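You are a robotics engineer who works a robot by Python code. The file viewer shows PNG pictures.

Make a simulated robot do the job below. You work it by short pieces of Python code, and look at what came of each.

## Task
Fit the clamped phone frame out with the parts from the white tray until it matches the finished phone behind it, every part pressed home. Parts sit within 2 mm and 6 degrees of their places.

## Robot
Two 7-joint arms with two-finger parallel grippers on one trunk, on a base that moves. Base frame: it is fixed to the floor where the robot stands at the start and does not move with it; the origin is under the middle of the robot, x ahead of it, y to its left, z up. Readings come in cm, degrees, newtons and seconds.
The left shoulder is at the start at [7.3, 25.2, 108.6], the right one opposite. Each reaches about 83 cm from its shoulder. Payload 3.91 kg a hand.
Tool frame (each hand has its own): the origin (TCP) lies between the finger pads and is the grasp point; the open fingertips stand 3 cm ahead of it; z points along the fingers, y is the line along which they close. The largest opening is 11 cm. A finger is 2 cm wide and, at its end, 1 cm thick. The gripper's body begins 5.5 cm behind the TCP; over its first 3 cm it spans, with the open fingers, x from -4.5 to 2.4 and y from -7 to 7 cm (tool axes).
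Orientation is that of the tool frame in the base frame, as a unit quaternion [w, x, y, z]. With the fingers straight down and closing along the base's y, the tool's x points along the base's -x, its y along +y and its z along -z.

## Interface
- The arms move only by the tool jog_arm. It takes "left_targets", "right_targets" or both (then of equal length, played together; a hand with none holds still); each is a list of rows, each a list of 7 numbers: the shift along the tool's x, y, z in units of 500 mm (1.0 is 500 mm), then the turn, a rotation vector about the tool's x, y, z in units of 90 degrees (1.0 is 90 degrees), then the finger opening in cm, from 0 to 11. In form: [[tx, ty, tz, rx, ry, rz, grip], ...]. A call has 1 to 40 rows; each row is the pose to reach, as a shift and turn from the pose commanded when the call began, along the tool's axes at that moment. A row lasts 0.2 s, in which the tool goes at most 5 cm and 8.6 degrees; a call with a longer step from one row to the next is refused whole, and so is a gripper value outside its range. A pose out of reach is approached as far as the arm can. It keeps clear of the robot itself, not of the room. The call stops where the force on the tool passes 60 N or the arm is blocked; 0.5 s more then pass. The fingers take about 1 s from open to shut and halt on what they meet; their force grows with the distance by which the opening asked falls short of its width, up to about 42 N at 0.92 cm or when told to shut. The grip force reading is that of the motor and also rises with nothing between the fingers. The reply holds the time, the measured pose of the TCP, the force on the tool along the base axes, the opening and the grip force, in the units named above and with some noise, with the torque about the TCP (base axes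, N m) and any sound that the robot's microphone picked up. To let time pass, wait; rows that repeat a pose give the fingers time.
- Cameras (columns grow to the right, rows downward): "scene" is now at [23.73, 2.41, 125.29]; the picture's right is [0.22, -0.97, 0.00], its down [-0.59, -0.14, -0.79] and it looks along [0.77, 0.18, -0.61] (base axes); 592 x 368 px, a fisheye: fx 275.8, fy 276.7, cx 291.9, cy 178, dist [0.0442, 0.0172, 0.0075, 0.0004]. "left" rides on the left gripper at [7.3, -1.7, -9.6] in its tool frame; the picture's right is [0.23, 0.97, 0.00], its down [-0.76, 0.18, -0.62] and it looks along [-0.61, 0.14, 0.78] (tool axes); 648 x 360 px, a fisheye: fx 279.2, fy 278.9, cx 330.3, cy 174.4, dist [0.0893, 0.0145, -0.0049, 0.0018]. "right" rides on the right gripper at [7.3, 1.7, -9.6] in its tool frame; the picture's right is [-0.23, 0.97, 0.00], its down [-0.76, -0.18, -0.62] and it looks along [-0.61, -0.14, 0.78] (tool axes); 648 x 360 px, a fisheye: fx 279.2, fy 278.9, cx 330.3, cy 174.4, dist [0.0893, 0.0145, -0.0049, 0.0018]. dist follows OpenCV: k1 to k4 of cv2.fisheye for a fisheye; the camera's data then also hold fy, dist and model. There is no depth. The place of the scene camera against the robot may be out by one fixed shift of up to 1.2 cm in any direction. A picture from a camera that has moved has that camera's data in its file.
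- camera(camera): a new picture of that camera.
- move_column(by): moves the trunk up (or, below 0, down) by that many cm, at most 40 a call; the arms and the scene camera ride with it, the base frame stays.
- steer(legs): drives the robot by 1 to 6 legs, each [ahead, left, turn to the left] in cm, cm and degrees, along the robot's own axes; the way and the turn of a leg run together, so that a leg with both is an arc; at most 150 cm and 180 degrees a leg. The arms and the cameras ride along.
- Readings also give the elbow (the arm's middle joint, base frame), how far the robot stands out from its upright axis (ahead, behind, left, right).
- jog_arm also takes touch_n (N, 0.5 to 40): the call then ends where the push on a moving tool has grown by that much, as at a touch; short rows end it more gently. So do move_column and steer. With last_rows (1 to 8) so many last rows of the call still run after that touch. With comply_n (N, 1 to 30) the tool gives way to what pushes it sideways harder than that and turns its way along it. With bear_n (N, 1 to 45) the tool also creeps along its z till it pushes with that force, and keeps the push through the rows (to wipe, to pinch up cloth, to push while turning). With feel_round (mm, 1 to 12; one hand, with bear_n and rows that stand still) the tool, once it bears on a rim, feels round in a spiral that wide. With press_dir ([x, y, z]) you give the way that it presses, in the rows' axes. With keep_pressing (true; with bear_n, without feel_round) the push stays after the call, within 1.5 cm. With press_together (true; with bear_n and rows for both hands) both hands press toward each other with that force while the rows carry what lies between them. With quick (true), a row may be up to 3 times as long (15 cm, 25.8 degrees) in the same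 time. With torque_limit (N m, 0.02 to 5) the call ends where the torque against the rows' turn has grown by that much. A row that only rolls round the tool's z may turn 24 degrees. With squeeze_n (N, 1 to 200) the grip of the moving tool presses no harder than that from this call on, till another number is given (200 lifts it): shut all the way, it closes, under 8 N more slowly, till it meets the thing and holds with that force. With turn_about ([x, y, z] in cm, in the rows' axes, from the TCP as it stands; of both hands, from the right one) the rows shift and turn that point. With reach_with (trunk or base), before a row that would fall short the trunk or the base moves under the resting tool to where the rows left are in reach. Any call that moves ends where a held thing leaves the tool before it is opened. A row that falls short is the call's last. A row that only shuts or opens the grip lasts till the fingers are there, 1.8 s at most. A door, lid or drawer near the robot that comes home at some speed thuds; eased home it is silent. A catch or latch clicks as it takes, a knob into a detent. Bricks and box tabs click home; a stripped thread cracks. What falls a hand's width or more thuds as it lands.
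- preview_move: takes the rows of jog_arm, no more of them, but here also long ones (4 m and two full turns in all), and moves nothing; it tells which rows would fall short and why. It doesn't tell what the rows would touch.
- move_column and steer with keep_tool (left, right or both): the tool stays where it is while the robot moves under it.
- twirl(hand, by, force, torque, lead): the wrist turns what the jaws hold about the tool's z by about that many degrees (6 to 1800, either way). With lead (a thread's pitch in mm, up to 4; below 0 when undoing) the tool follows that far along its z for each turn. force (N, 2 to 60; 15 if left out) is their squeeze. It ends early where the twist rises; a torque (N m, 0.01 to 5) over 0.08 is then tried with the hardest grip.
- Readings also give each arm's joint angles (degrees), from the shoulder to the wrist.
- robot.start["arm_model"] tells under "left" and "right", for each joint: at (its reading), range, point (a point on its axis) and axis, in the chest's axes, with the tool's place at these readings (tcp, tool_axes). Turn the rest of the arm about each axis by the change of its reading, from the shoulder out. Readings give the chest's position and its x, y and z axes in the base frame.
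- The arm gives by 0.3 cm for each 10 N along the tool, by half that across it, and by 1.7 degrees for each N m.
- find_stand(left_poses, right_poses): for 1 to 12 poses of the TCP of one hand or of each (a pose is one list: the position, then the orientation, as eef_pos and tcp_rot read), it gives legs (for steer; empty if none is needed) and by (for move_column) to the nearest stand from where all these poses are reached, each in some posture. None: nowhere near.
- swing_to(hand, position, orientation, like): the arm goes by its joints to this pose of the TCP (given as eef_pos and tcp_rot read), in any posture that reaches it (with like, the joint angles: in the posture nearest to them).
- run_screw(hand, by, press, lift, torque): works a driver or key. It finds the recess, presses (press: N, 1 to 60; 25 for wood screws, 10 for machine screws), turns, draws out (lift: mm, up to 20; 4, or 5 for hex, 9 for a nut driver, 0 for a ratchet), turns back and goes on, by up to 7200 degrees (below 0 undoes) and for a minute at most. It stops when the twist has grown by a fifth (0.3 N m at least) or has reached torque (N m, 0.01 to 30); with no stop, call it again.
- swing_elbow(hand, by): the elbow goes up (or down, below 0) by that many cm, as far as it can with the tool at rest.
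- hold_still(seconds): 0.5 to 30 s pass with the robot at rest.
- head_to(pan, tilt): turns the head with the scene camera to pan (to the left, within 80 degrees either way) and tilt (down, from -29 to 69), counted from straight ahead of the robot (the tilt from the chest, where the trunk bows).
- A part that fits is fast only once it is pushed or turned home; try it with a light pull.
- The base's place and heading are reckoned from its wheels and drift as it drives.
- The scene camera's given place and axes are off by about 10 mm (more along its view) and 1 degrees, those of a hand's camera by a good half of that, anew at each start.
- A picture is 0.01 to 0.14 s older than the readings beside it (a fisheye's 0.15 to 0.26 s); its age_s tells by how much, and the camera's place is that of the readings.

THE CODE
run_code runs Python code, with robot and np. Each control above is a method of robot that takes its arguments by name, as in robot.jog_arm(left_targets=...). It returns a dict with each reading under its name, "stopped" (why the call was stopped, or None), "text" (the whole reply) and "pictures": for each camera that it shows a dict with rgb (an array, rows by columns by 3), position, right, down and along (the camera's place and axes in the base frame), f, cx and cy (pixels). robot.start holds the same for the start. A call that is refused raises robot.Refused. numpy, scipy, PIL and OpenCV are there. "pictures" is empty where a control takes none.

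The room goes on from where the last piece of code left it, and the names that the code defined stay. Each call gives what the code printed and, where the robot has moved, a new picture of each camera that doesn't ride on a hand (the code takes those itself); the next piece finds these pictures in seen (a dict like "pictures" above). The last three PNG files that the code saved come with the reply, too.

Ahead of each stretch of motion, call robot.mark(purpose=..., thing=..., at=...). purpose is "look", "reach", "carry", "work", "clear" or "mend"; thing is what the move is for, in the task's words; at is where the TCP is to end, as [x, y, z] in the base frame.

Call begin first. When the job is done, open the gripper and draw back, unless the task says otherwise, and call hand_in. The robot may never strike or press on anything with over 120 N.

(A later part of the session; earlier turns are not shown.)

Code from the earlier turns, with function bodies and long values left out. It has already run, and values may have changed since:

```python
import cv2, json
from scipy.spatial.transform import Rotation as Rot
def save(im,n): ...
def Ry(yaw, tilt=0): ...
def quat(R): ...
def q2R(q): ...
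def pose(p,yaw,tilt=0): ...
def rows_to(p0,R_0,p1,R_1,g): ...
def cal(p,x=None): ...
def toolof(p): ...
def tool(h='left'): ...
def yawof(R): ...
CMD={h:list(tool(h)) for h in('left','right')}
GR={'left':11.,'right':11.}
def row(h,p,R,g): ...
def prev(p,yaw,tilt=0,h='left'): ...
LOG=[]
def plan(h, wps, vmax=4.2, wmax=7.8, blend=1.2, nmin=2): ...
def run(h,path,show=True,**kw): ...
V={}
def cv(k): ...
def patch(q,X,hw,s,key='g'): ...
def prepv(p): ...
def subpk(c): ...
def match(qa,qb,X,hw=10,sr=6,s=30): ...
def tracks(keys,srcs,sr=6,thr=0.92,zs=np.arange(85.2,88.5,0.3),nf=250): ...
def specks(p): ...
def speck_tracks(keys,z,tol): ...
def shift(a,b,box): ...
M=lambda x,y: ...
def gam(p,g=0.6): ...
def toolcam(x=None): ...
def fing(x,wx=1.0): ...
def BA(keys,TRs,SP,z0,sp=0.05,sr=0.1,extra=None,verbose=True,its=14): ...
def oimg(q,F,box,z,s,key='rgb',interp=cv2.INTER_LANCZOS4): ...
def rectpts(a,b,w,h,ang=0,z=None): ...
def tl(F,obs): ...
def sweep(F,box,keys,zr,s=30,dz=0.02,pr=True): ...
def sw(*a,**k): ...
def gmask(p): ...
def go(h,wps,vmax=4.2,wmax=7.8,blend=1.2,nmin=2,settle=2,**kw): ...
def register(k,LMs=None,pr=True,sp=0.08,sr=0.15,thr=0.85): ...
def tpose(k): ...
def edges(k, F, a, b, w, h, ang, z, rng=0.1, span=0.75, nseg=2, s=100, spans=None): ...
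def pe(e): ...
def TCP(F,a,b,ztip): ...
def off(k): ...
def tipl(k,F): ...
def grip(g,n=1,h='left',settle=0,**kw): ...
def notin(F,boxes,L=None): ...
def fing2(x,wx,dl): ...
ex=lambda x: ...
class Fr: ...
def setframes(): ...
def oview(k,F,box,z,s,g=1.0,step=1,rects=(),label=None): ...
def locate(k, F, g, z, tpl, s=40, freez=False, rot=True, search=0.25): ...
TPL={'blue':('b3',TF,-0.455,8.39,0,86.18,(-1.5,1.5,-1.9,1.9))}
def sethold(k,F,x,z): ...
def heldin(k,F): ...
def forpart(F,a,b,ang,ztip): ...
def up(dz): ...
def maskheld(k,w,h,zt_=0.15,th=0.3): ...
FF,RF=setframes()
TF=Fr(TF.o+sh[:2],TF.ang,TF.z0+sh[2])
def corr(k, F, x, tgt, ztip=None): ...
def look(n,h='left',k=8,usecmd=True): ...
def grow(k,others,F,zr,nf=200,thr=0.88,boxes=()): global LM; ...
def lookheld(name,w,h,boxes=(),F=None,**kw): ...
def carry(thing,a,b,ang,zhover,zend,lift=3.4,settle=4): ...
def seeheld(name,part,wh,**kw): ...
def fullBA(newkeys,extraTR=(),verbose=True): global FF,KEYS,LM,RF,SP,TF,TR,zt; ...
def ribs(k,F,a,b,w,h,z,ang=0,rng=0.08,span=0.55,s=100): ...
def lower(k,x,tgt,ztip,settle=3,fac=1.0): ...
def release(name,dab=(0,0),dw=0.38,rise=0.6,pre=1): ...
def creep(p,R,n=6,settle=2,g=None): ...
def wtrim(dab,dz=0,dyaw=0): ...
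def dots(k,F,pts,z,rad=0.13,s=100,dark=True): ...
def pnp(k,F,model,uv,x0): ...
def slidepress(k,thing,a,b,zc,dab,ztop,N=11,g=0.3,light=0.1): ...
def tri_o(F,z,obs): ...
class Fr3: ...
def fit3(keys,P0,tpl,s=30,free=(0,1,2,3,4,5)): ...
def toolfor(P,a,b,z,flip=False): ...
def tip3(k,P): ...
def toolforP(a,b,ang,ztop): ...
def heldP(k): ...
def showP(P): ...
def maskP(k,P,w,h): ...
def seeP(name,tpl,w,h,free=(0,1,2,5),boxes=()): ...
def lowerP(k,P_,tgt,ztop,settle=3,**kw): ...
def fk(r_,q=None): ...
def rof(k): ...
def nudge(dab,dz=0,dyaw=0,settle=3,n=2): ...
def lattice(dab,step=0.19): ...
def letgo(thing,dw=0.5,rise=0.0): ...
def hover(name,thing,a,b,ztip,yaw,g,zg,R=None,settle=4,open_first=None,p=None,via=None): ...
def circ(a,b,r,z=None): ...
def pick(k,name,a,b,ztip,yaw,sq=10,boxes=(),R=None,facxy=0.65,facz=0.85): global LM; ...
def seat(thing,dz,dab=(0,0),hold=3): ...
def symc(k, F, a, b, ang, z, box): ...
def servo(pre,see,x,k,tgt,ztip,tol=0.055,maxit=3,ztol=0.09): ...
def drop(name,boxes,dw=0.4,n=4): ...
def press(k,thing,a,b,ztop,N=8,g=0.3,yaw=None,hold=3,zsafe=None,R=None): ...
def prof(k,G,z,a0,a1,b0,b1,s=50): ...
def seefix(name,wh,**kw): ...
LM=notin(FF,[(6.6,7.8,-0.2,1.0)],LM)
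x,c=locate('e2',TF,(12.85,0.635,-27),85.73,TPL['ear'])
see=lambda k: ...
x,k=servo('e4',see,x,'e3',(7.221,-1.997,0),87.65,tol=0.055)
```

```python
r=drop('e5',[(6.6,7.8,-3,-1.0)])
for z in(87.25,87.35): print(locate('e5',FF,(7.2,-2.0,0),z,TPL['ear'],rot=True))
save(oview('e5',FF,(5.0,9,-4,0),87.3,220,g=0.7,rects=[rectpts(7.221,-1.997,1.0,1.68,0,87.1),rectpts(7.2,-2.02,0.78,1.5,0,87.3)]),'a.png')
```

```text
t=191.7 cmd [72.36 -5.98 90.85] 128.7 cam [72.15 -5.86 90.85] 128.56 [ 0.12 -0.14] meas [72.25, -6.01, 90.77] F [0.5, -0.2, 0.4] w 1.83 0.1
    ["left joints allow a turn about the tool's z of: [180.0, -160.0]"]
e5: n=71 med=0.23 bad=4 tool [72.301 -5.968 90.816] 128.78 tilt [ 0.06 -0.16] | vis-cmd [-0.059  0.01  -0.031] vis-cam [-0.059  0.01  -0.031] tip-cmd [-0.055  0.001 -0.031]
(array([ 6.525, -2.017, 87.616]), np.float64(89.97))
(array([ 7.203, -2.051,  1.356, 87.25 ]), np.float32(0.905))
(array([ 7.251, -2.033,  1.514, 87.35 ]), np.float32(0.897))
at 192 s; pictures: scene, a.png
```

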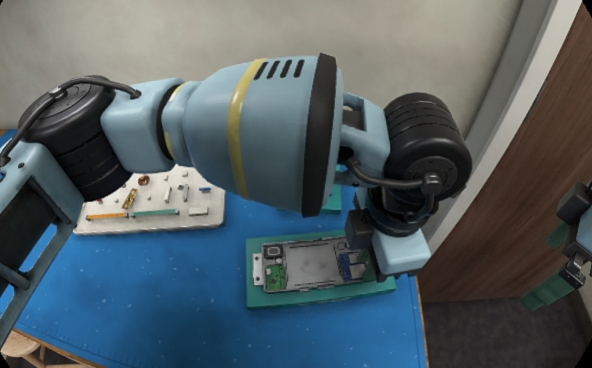

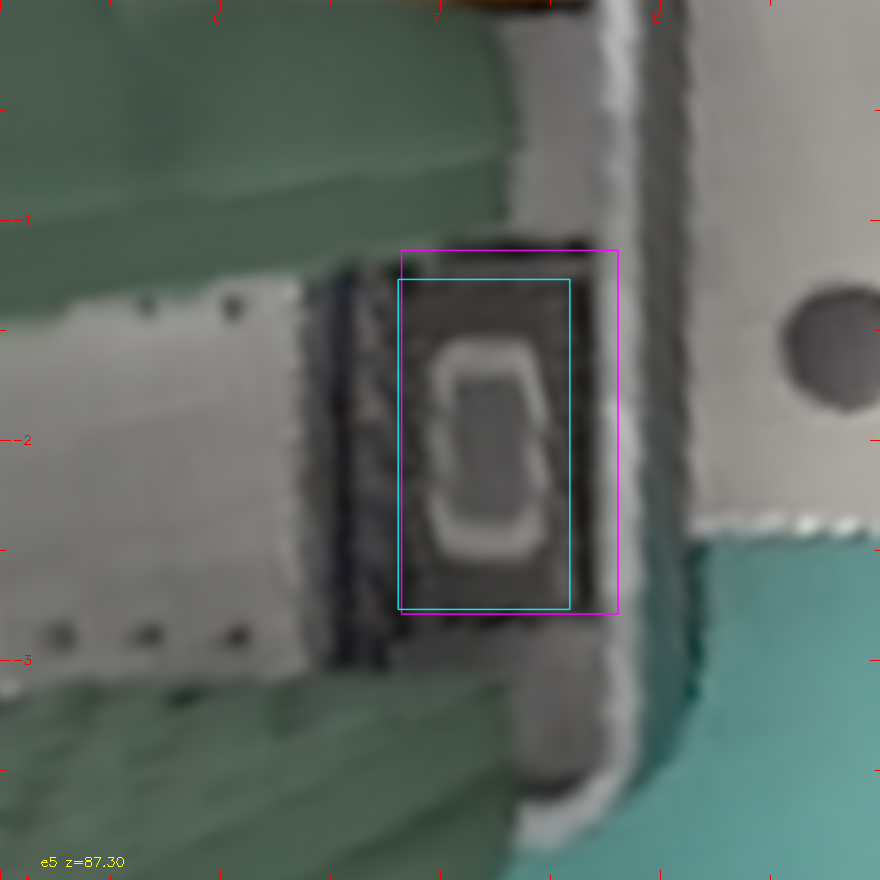

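```python
def presst(k,thing,a,b,ztop,R,dzc=0.0,N=7,g=0.1,hold=3,zup=0.35):
    # (a,b): tip centre; dzc: how far the tip centre stands above the lowest edge
    d,dy=off(k);T=lambda z:FF.w(a,b,z)-3*R[:,2]-d
    zc=ztop+0.07+dzc;robot.mark(purpose='work',thing=thing,at=(T(zc)+d).round(1).tolist())
    c,cR=CMD['left'];z1=max(zc+zup,FF.l(c+3*cR[:,2]+d)[2]+dzc)
    path=[(p,R_,g) for p,R_,_ in plan('left',[(T(z1),R,None)],vmax=1.2,wmax=6,nmin=3)]
    if abs(GR['left']-g)>1.5 and len(path)<5: path+=[path[-1]]
    ze=zc-0.033*N;zs=list(np.linspace(z1,ze,max(3,int(np.ceil((z1-ze)/0.2))+1))[1:])+[ze]*hold
    r=run('left',path+[(T(z),R,g) for z in zs]);print('mean force',r.get('left_mean force'));r['snap']='snap' in r['text'];return r
R=Ry(128.8,-10);print(R[:,0].round(3),FF.M.T@R[:2,0],FF.M.T@R[:2,2])
r=presst('e5','earpiece',6.52,-2.02,87.27,R,dzc=0.14,N=7)
print(r['snap'])
```

```text
[ 0.617 -0.767 -0.174] [ 0.98480775 -0.0001037 ] [-0.17364818  0.00001828]
t=194.0 cmd [72.68 -6.38 90.43] 128.8 cam [72.58 -6.5  90.68] 128.7 [-6.3   7.72] meas [72.59, -6.23, 90.9] F [-0.9, 1.1, 6.9] w 0.0 32.6
    ["left joints allow a turn about the tool's z of: [180.0, -160.0]", 'heard: snap']
mean force [-0.86, 0.92, 7.16]
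True
at 194 s; pictures: scene
```

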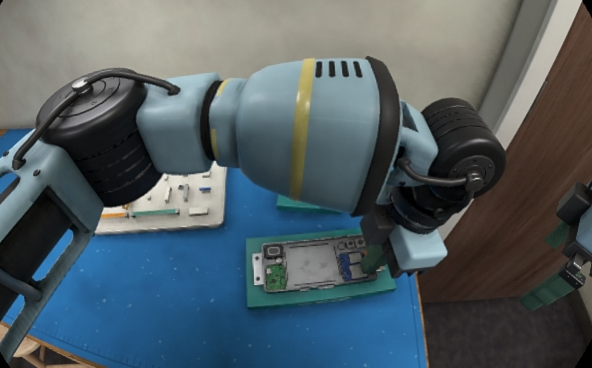

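```python
LM=notin(FF,[(6.6,7.8,-3,-1.0)],LM)
print(sw(TF,(-12.8,-6,6,11.2),['o1','o2','p1','g1','tr2s','b1'],(86.1,86.8),dz=0.02))
ims=[]
for k in('o1','p1','g1','tr2s'):
    pe(edges(k,TF,-9.3,8.5,7.15,5.75,0,86.45,rng=0.2))
    ims.append(oview(k,TF,(-14,-4.5,4.5,12.5),86.45,70,g=0.8,rects=[(-9.3,8.5,7.15,5.75,0)]))
save(np.vstack([np.hstack(ims[:2]),np.hstack(ims[2:])]),'a.png')
```

```text
{'o1/o2': (86.58, 0.99), 'o1/p1': (86.46, 0.92), 'o1/g1': (86.54, 0.91), 'o1/tr2s': (86.54, 0.89), 'o1/b1': (86.48, 0.89), 'o2/p1': (86.46, 0.92), 'o2/g1': (86.52, 0.91), 'o2/tr2s': (86.54, 0.89), 'o2/b1': (86.46, 0.88), 'p1/g1': (86.5, 0.84), 'p1/tr2s': (86.48, 0.88), 'p1/b1': (86.42, 0.87), 'g1/tr2s': (86.54, 0.8), 'g1/b1': (86.5, 0.78), 'tr2s/b1': (86.52, 0.78)}
L: -0.024(16) -0.039(18)  R: +0.039(26) +0.046(26)  B: +0.130(2) +0.147(3)  T: -0.148(21) -0.150(24)
L: -0.059(9) -0.079(9)  R: +0.065(17) +0.083(16)  B: +0.200(9) +0.200(8)  T: -0.178(14) -0.160(12)
L: -0.044(20) -0.048(19)  R: +0.118(5) +0.117(7)  B: +0.173(8) +0.155(2)  T: -0.134(16) -0.135(16)
L: -0.044(14) -0.056(14)  R: +0.016(10) +0.155(10)  B: +0.200(3) +0.200(3)  T: -0.184(11) -0.173(10)
at 194 s; pictures: a.png
```

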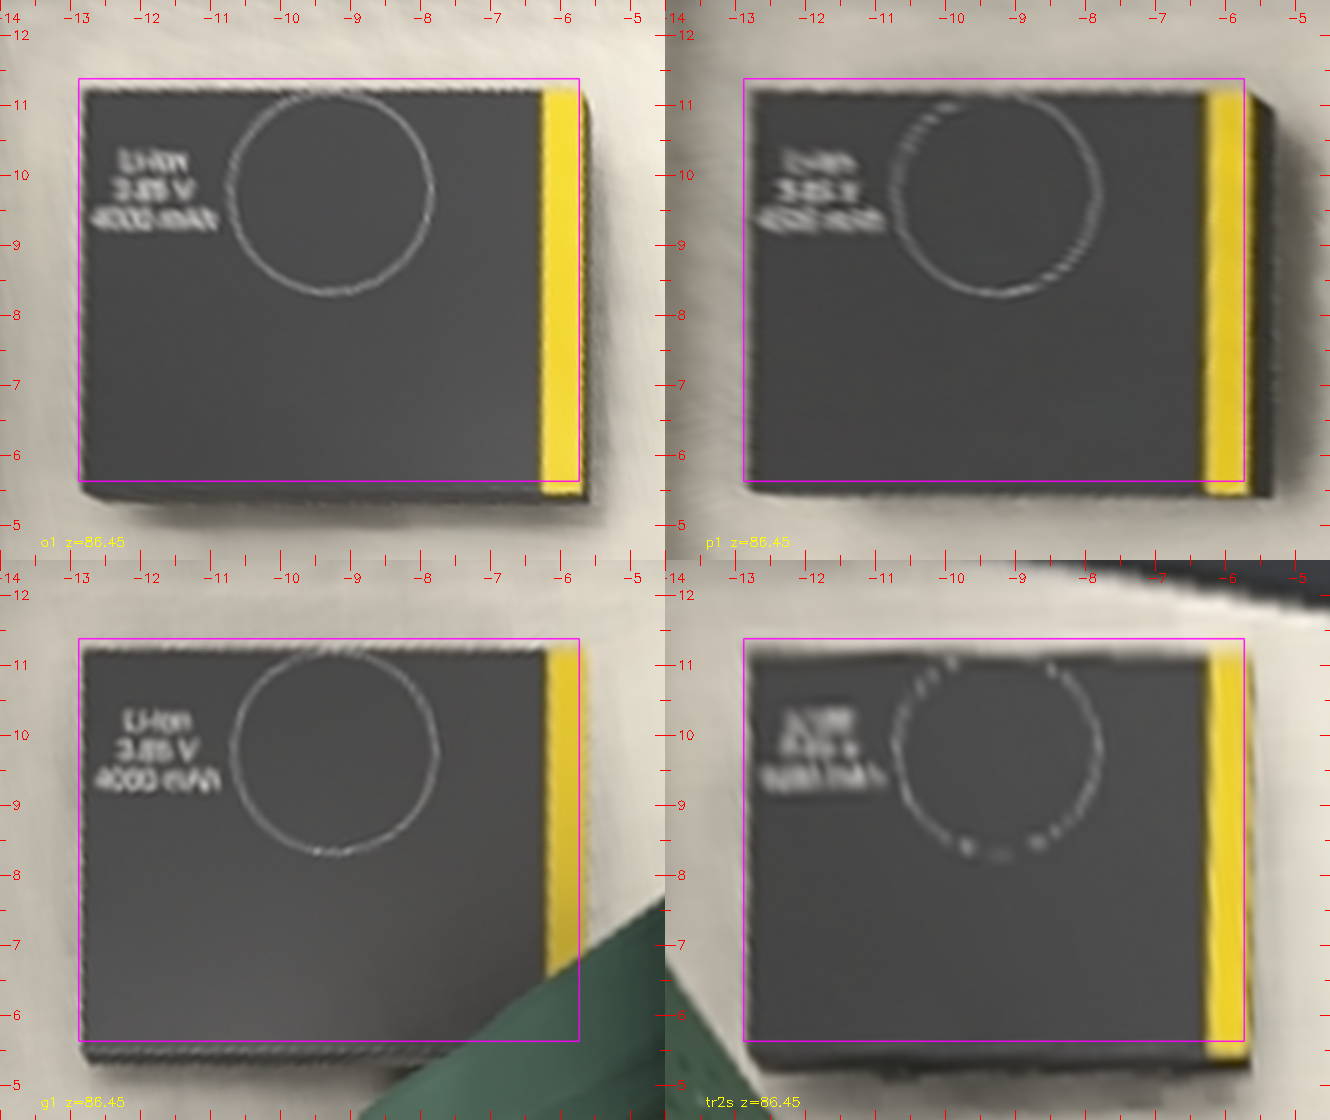

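```python
r=hover('t1','battery',-9.24,7.68+0.15,87.2,40,8.1,86.39)
pe(edges('t1',TF,-9.24,8.33,7.2,5.78,0,86.5,rng=0.15))
save(oview('t1',TF,(-15,-3,3,13),86.5,90,g=0.8,rects=[(-9.24,8.33,7.2,5.78,0)]),'a.png');save(V['t1']['rgb'],'b.png')
```

```text
t=198.1 cmd [66.22 46.74 90.36] 40.0 cam [66.15 46.77 90.5 ] 40.16 [-0.12  0.09] meas [66.17, 46.76, 90.57] F [-0.7, -0.4, -1.3] w 8.08 0.1
    ["left joints allow a turn about the tool's z of: [20.0, -310.0]"]
[118.0, 51.6, -88.1, 71.2, -91.3, 90.3, -146.3]
t1: n=29 med=0.19 bad=4 tool [66.156 46.689 90.505] 40.11 tilt [-0.12  0.09] | vis-cmd [-0.066 -0.051  0.145] vis-cam [-0.066 -0.051  0.145] tip-cmd [-0.073 -0.047  0.145]
(array([-9.251,  7.744, 87.345]), np.float64(0.11))
L: -0.016(14) -0.030(11)  R: -0.070(9) -0.009(8)  B: +0.118(15) +0.134(16)  T: -0.040(9) -0.051(14)
at 198 s; pictures: scene, a.png, b.png
```

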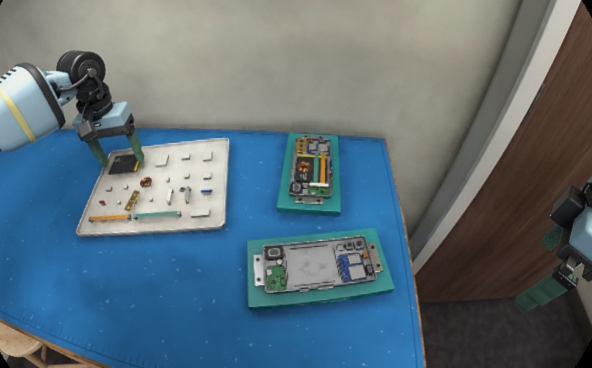

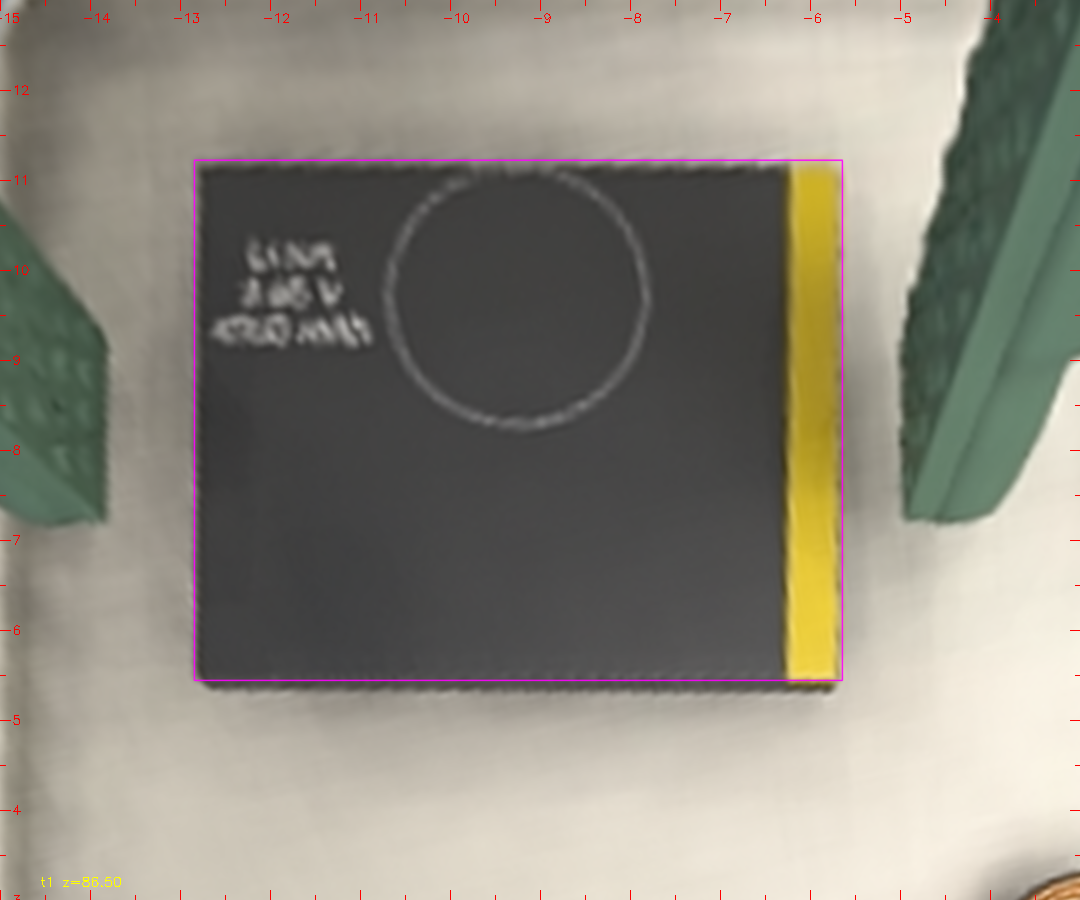

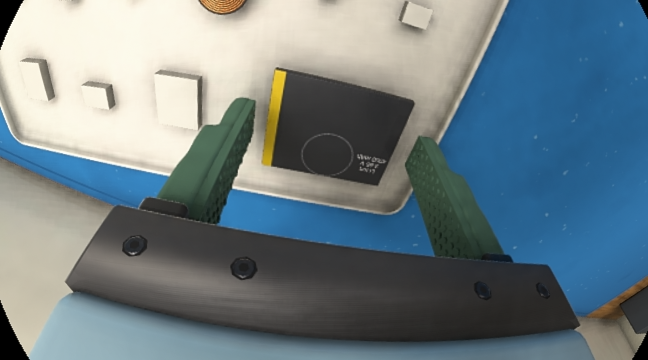

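```python
TPL['bat']=('t1',TF,-9.25,8.305,0,86.5,(-3.5,3.4,-2.7,2.7))
r=pick('t1','t2',-9.25,7.65,86.39,40,sq=14,boxes=[(-13.2,-5.3,5,11.6)],facz=0.3)
x,c=locate('t2',TF,(-9.25,8.3,0),86.5,TPL['bat'],s=25,freez=True);print(x,c)
pe(edges('t2',TF,x[0],x[1],7.15,5.75,x[2],86.5,rng=0.1))
save(oview('t2',TF,(-15,-3,3,13),86.5,90,g=0.8,rects=[(x[0],x[1],7.15,5.75,x[2])]),'a.png')
```

```text
t=200.4 cmd [66.13 46.66 89.51] 39.9 cam [65.99 46.57 89.49] 40.22 [-0.15  0.05] meas [65.94, 46.47, 89.58] F [-0.3, -0.4, 0.1] w 7.13 12.1
    ["left joints allow a turn about the tool's z of: [20.0, -310.0]"]
t2: n=12 med=0.17 bad=0 tool [66.028 46.562 89.555] 39.81 tilt [-0.13  0.09] | vis-cmd [-0.097 -0.101  0.048] vis-cam [-0.097 -0.101  0.048] tip-cmd [-0.104 -0.097  0.048]
(array([-9.235,  7.564, 86.394]), np.float64(-0.19))
[-9.219  8.29  -0.035 86.501] 0.968
L: -0.003(4) -0.027(8)  R: -0.021(8) +0.016(7)  B: +0.100(10) +0.100(10)  T: -0.007(9) -0.001(15)
at 200 s; pictures: scene, a.png
```

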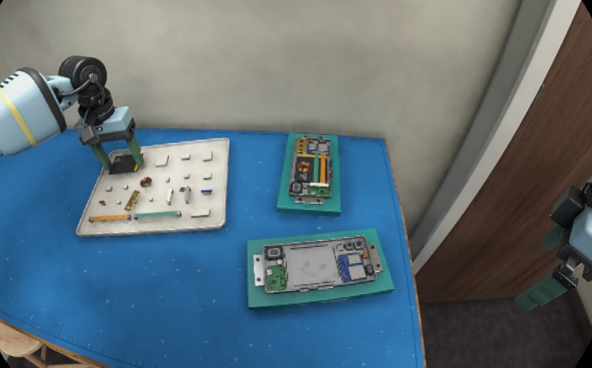

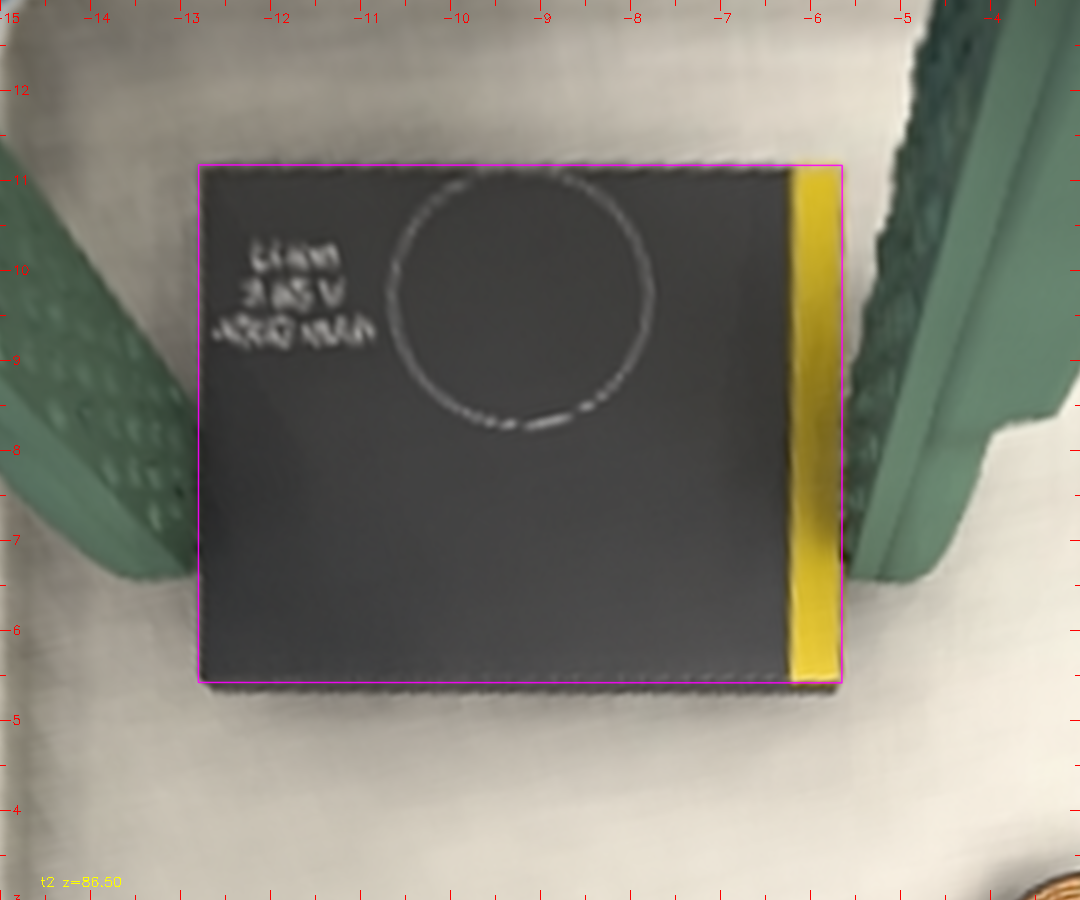

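```python
sethold('t2',TF,(-9.225,8.29,-0.04),86.5)
TPL['bat']=('t2',TF,-9.225,8.29,-0.04,86.5,(-3.45,3.4,-2.7,2.7))
r=carry('battery',-1.019,0.007,0,87.95,87.4)
x=seeheld('t3','bat',(7.4,6.0),s=25,freez=True)
P_,c=fit3(['t3'],Fr3(FF.w(x[0],x[1],x[3]),Rot.from_euler('z',FF.ang+x[2],degrees=True).as_matrix()),TPL['bat'],s=20);print(showP(P_),c)
save(oview('t3',FF,(-8.5,8.5,-5,5),87.1,75,g=0.8,rects=[(-1.019,0.007,7.4,5.99,0),rectpts(x[0],x[1],7.2,5.78,x[2],x[3])]),'a.png')
```

```text
in hand [-0.726 -0.008  2.894] -89.85
t=204.1 cmd [68.58  0.72 91.15] 38.7 cam [68.43  0.79 90.99] 38.78 [ 0.09 -0.03] meas [68.53, 0.79, 91.01] F [0.2, 0.0, -0.5] w 7.13 12.6
    ["left joints allow a turn about the tool's z of: [90.0, -250.0]"]
[119.2, 14.1, -88.8, 106.6, -90.5, 91.2, -74.8]
t3: n=42 med=0.18 bad=5 tool [68.574  0.666 91.008] 38.89 tilt [0.07 0.11] | vis-cmd [-0.007 -0.058 -0.141] vis-cam [-0.007 -0.058 -0.141] tip-cmd [-0.004 -0.052 -0.141]
tips (array([-0.99 , -0.755, 87.809]), np.float64(0.09)) expected [-0.984 -0.029 87.916] 0.23 seen [-0.984 -0.019  0.233 87.906] 0.977
(array([-0.984, -0.016, 87.906]), array([-0.  , -0.15,  0.21])) 0.977
at 204 s; pictures: scene, a.png
```

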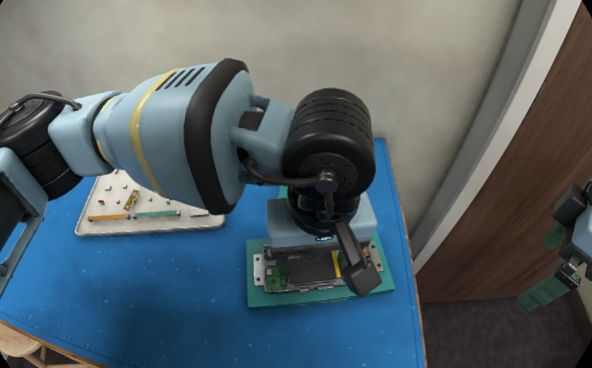

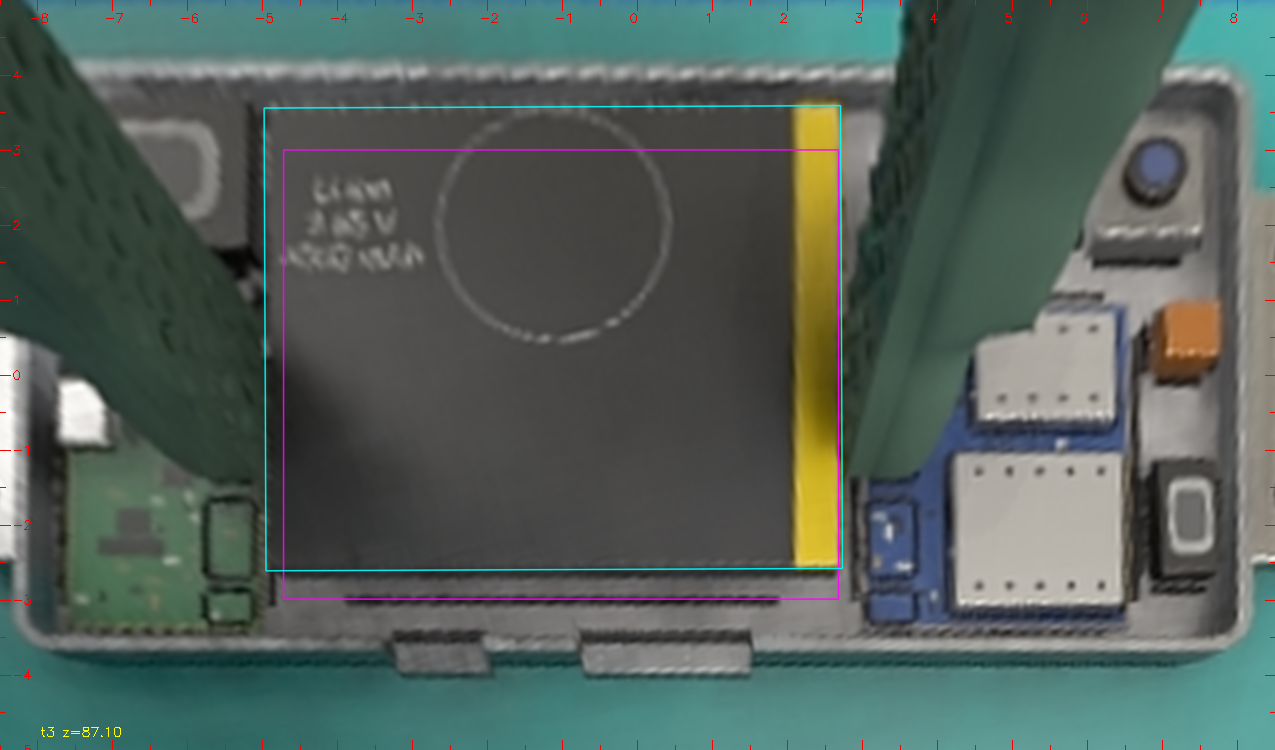

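```python
see=lambda k:seeheld(k,'bat',(7.4,6.0),s=25)
x,k=servo('t4',see,x,'t3',(-1.019,0.007,0),87.5,tol=0.05)
print(x,k)
```

```text
lattice (0, 0) gives [0. 0.] wanted [-0.035  0.026]
t=205.4 cmd [68.58  0.72 90.84] 38.7 cam [68.33  0.57 90.84] 38.84 [0.07 0.07] meas [68.48, 0.61, 90.82] F [0.3, -0.3, -0.8] w 7.13 12.3
    ["left joints allow a turn about the tool's z of: [90.0, -250.0]"]
t40: n=44 med=0.21 bad=3 tool [68.553  0.622 90.744] 38.89 tilt [0.02 0.05] | vis-cmd [-0.029 -0.102 -0.097] vis-cam [-0.029 -0.102 -0.097] tip-cmd [-0.027 -0.099 -0.097]
tips (array([-0.969, -0.802, 87.544]), np.float64(0.08)) expected [-0.962 -0.076 87.651] 0.23 seen [-0.961 -0.076  0.217 87.651] 0.977
lattice (1, 0) gives [-0.094  0.108] wanted [-0.058  0.083]
t=206.5 cmd [68.6   0.85 90.84] 38.7 cam [68.54  0.74 90.73] 38.9 [0.1 0. ] meas [68.37, 0.79, 90.81] F [-0.3, 0.8, -0.2] w 7.13 11.7
    ["left joints allow a turn about the tool's z of: [90.0, -250.0]"]
t41: n=41 med=0.21 bad=2 tool [68.581  0.76  90.731] 38.88 tilt [0.02 0.04] | vis-cmd [-0.023 -0.087 -0.11 ] vis-cam [-0.023 -0.087 -0.11 ] tip-cmd [-0.022 -0.085 -0.11 ]
tips (array([-1.058, -0.695, 87.531]), np.float64(0.08)) expected [-1.052  0.031 87.638] 0.23 seen [-1.051  0.032  0.212 87.638] 0.977
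[-1.051  0.032  0.212 87.638] t41
at 207 s; pictures: scene
```

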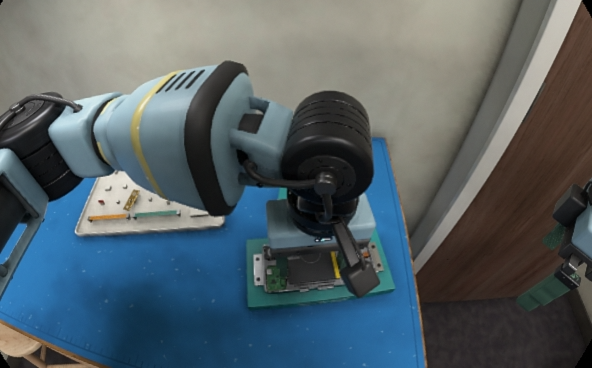

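```python
r=seat('battery',-0.45)
x=seeheld('t5','bat',(7.4,6.0),s=25,freez=True)
```

```text
t=208.0 cmd [68.6   0.85 90.39] 38.7 cam [68.41  0.74 90.51] 38.82 [0.05 0.12] meas [68.49, 0.79, 90.49] F [1.2, 0.0, 2.6] w 7.13 11.2
    ["left joints allow a turn about the tool's z of: [90.0, -250.0]"]
mean force [-0.36, -0.24, 2.2]
t5: n=42 med=0.22 bad=3 tool [68.578  0.732 90.515] 38.85 tilt [0.04 0.12] | vis-cmd [-0.027 -0.116  0.125] vis-cam [-0.027 -0.116  0.125] tip-cmd [-0.024 -0.109  0.125]
tips (array([-1.041, -0.711, 87.316]), np.float64(0.05)) expected [-1.034  0.015 87.423] 0.19 seen [-1.035  0.018  0.101 87.446] 0.962
at 208 s; pictures: scene
```

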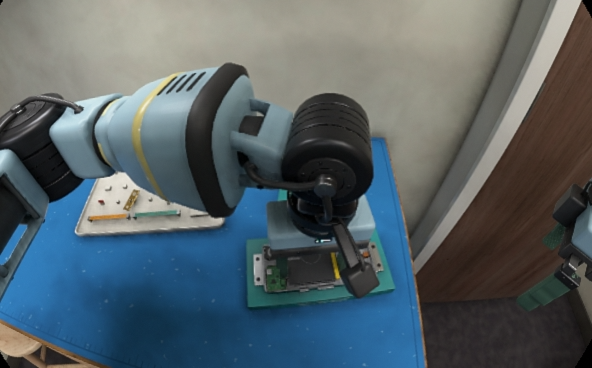

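```python
r=seat('battery',-0.22)
x=seeheld('t6','bat',(7.4,6.0),s=25,freez=True)
P_,c=fit3(['t6'],Fr3(FF.w(x[0],x[1],x[3]),Rot.from_euler('z',FF.ang+x[2],degrees=True).as_matrix()),TPL['bat'],s=20);print(showP(P_),c)
```

```text
t=209.3 cmd [68.6   0.85 90.17] 38.7 cam [68.58  0.71 90.42] 38.7 [ 0.08 -0.  ] meas [68.59, 0.8, 90.5] F [-2.3, 0.1, 8.7] w 7.13 12.1
    ["left joints allow a turn about the tool's z of: [90.0, -250.0]"]
mean force [-1.99, -0.44, 7.61]
t6: n=42 med=0.25 bad=4 tool [68.586  0.727 90.414] 38.82 tilt [0.04 0.11] | vis-cmd [-0.018 -0.12   0.243] vis-cam [-0.018 -0.12   0.243] tip-cmd [-0.016 -0.114  0.243]
tips (array([-1.032, -0.708, 87.214]), np.float64(0.02)) expected [-1.024  0.018 87.322] 0.16 seen [-1.025  0.023  0.129 87.37 ] 0.954
(array([-1.025,  0.021, 87.372]), array([ 0.15, -0.04,  0.16])) 0.962
at 209 s; pictures: scene
```

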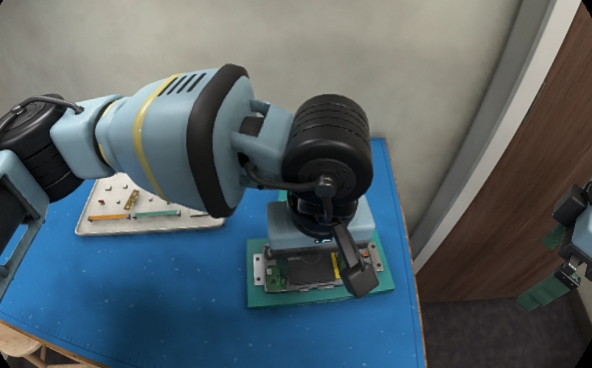

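```python
c,cR=CMD['left'];robot.mark(purpose='work',thing='battery',at=TCP(FF,-1.02,-0.2,87.4).round(1).tolist())
d=np.array([-0.02,-0.1,-0.1])
W=[(c+[0,0,0.2],7.6),(c+[0,0,0.3],7.6),(c+[0,0,0.35],7.6),(TCP(FF,-1.02,-0.65,87.6)-d,7.6),(TCP(FF,-1.02,-0.45,87.85)-d,7.6),(TCP(FF,-1.02,-0.25,87.9)-d,5.5),(TCP(FF,-1.02,-0.1,87.9)-d,4.0),(TCP(FF,-1.02,-0.05,87.85)-d,4.0),(TCP(FF,-1.02,-0.05,87.75)-d,4.0)]
W+=[(TCP(FF,-1.02,-0.05,z)-d,4.0) for z in(87.55,87.35,87.2,87.08,87.08,87.08,87.08)]
r=run('left',[(p,cR,g) for p,g in W]);print(r.get('left_mean force'))
```

```text
t=212.8 cmd [69.13  1.24 90.38] 38.7 cam [69.01  1.31 90.59] 38.72 [0.09 0.08] meas [69.04, 1.39, 90.73] F [-0.3, -0.3, 7.7] w 4.02 0.4
    ["left joints allow a turn about the tool's z of: [90.0, -250.0]"]
[-0.08, 0.65, 7.73]
at 213 s; pictures: scene
```

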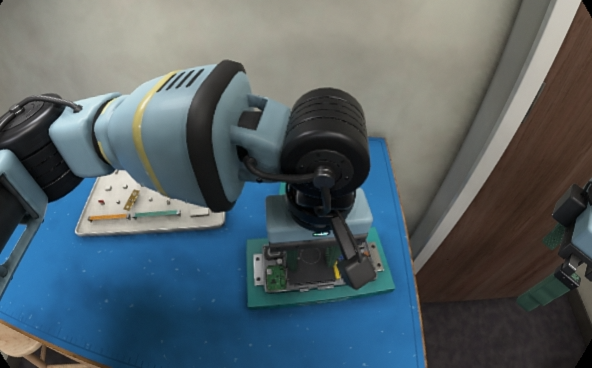

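```python
look('t7');register('t7',notin(FF,[(-4.9,2.9,-3.2,3.2)]));print(tipl('t7',FF))
P_,c=fit3(['t7'],Fr3(FF.w(-1.025,0.02,87.37),Rot.from_euler('z',FF.ang,degrees=True).as_matrix()),TPL['bat'],s=20);print(showP(P_),c)
o_,rv=showP(P_)
save(oview('t7',FF,(-6,4,-4.5,4.5),87.1,110,g=0.7,rects=[(-1.019,0.007,7.4,5.99,0),rectpts(o_[0],o_[1],7.2,5.78,rv[2],o_[2])]),'a.png')
```

```text
t7: n=48 med=0.28 bad=4 tool [69.102  1.244 90.62 ] 38.74 tilt [0.07 0.1 ] | vis-cmd [-0.026  0.008  0.241] vis-cam [-0.026  0.008  0.241] tip-cmd [-0.022  0.013  0.241]
(array([-1.11 ,  0.019, 87.421]), np.float64(-0.06))
(array([-0.988, -0.176, 87.677]), array([-1.22, -2.07, -1.24])) 0.918
at 213 s; pictures: a.png
```

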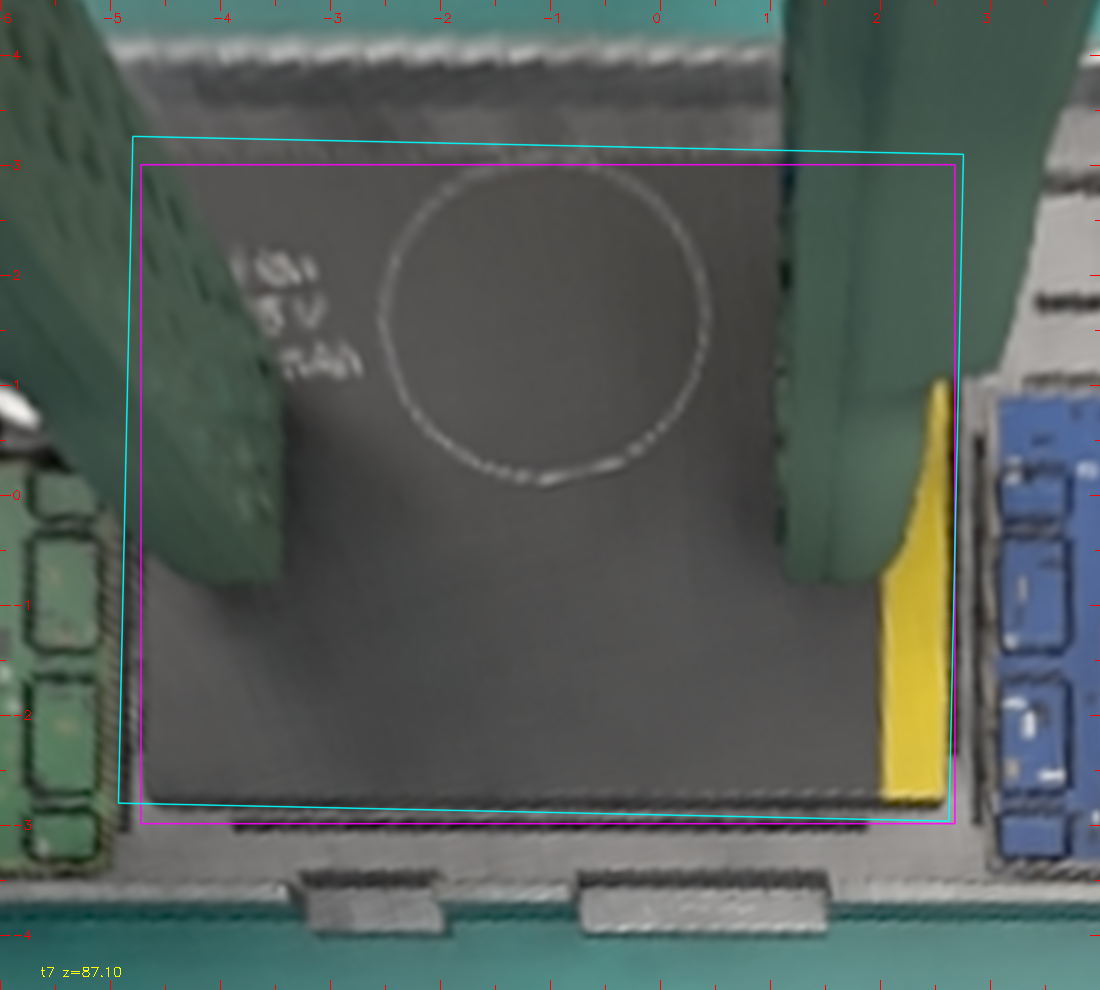

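```python
r=seat('battery',-0.25)
```

```text
t=214.1 cmd [69.13  1.24 90.13] 38.7 cam [69.01  1.3  90.59] 38.72 [0.11 0.11] meas [69.04, 1.38, 90.73] F [-2.3, 3.2, 14.3] w 4.02 0.7
    ["left joints allow a turn about the tool's z of: [90.0, -250.0]"]
mean force [-2.24, 3.33, 14.29]
at 214 s; pictures: scene
```

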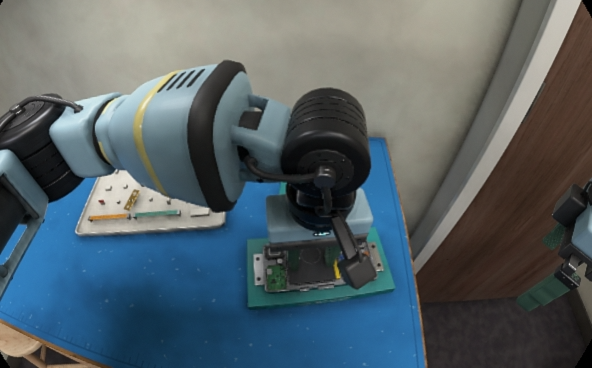

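```python
r=seat('battery',-0.25,dab=(-0.03,0.05))
print(r['text'])
```

```text
t=215.4 cmd [69.15  1.29 89.88] 38.7 cam [69.01  1.3  90.58] 38.72 [0.14 0.1 ] meas [69.03, 1.38, 90.73] F [-0.4, 2.0, 18.7] w 4.02 0.2
    ["left joints allow a turn about the tool's z of: [90.0, -250.0]"]
mean force [-0.88, 1.61, 18.66]
t: 215.4
left_eef_pos: [69.03, 1.38, 90.73]
left_tcp_rot: [0.001, -0.332, 0.943, 0.0]
left_wrist_force: [-0.4, 2.0, 18.7]
left_mean force: [-0.88, 1.61, 18.66]
left_moment: [0.05, 0.15, -0.01]
left_width: 4.02
left_grip_force: 0.2
left_joint angles: [118.6, 14.5, -88.9, 105.4, -91.1, 91.1, -76.6]
left_elbow: [53.23, 27.87, 109.09]
right_eef_pos: [78.08, -27.59, 98.81]
right_tcp_rot: [-0.002, -0.58, 0.814, -0.002]
right_wrist_force: [0.1, 0.4, 1.3]
right_mean force: [-0.01, -0.47, -0.05]
right_moment: [-0.02, 0.0, -0.02]
right_width: 10.99
right_grip_force: 0.1
right_joint angles: [114.2, 68.1, -66.9, 130.4, -79.9, 105.2, -161.7]
right_elbow: [74.84, -57.01, 109.48]
left joints allow a turn about the tool's z of: [90.0, -250.0]
trunk travel left (down, up): [-36.5, 14.9]
robot x, y, heading: [30.99, -17.68, 26.3]
stands out: [48.2, 30.4, 35.8, 62.2]
chest position: [35.38, -15.1, 110.99]
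chest axes: [[0.7785, 0.3824, -0.4977], [-0.4409, 0.8975, -0.0001], [0.4467, 0.2196, 0.8673]]
head pan, tilt: [8.0, 46.0]
stops so far: 1
at 215 s; pictures: scene
```

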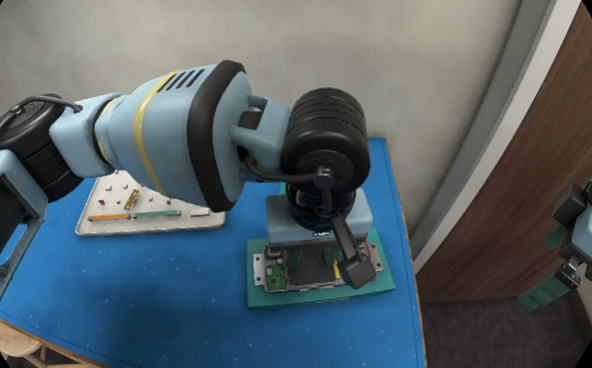

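```python
rr=robot.camera(camera='left');print(rr['text'])
print([ (l[5]['t'],[s for s in l[5]['text'].split('\n') if 'heard' in s]) for l in LOG if 'heard' in l[5]['text']])
```

```text
taken
[(39.0, ['heard: snap']), (57.9, ['heard: snap']), (77.3, ['heard: snap']), (95.0, ['heard: snap']), (116.8, ['heard: snap']), (132.1, ['heard: snap']), (148.1, ['heard: snap']), (164.2, ['heard: snap']), (180.2, ['heard: snap']), (194.0, ['heard: snap'])]
at 215 s; pictures: none, as the robot has not moved
```

```python
print([(l[5]['t'],l[5].get('left_mean force')) for l in LOG if 'heard' in l[5]['text']])
look('t8');V['t8']['width']=4.3;m=gmask(V['t8']);V['t8']['width']=4.0;m=m*gmask(V['t8']);V['t8']['mask']=cv2.erode(m,np.ones((9,9),np.uint8))
register('t8',notin(FF,[(-4.9,2.9,-3.2,3.2)]));print(tipl('t8',FF))
P_,c=fit3(['t8'],Fr3(FF.w(-1.025,0.02,87.37),Rot.from_euler('z',FF.ang,degrees=True).as_matrix()),TPL['bat'],s=20);print(showP(P_),c)
for k in('ref1','ref2'):
    P_,c=fit3([k],Fr3(RF.w(-1.025,0.02,87.37),Rot.from_euler('z',RF.ang,degrees=True).as_matrix()),('t2',TF,-9.225,8.29,-0.04,86.5,(-3.45,-1.6,0.3,2.7)),s=30,free=(0,1));print(k,RF.l(P_.o).round(3),c)
save(oview('t8',FF,(-6,4,-4.5,4.5),87.35,110,g=0.6,rects=[rectpts(-1.019,0.007,7.4,5.99,0,87.1),rectpts(-1.02,0.02,7.18,5.75,0,87.35)]),'a.png')
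save(oview('ref2',RF,(-6,4,-4.5,4.5),87.35,110,g=0.6,rects=[rectpts(-1.019,0.007,7.4,5.99,0,87.1),rectpts(-1.02,0.02,7.18,5.75,0,87.35)]),'b.png')
```

```text
[(39.0, [-1.74, 0.87, 9.48]), (57.9, [-0.23, 0.43, 6.86]), (77.3, [0.05, 0.42, 6.37]), (95.0, [0.38, -0.09, 4.45]), (116.8, [-2.24, 0.38, 8.73]), (132.1, [0.33, -0.33, 6.95]), (148.1, [-0.56, 0.69, 6.14]), (164.2, [-1.7, 2.1, 8.36]), (180.2, [0.15, 0.02, 3.46]), (194.0, [-0.86, 0.92, 7.16])]
t8: n=5 med=0.32 bad=1 tool [69.06   1.293 90.034] 38.56 tilt [-0.15  0.13] | vis-cmd [-0.088  0.003  0.155] vis-cam [-0.088  0.003  0.155] tip-cmd [-0.096  0.009  0.155]
(array([-1.183,  0.009, 86.835]), np.float64(-0.24))
(array([-1.039, -0.016, 87.33 ]), array([ 2.42, -2.77, -2.36])) 0.75
ref1 [-1.005 -0.034 87.37 ] 0.922
ref2 [-1.007 -0.027 87.37 ] 0.927
at 215 s; pictures: a.png, b.png
```

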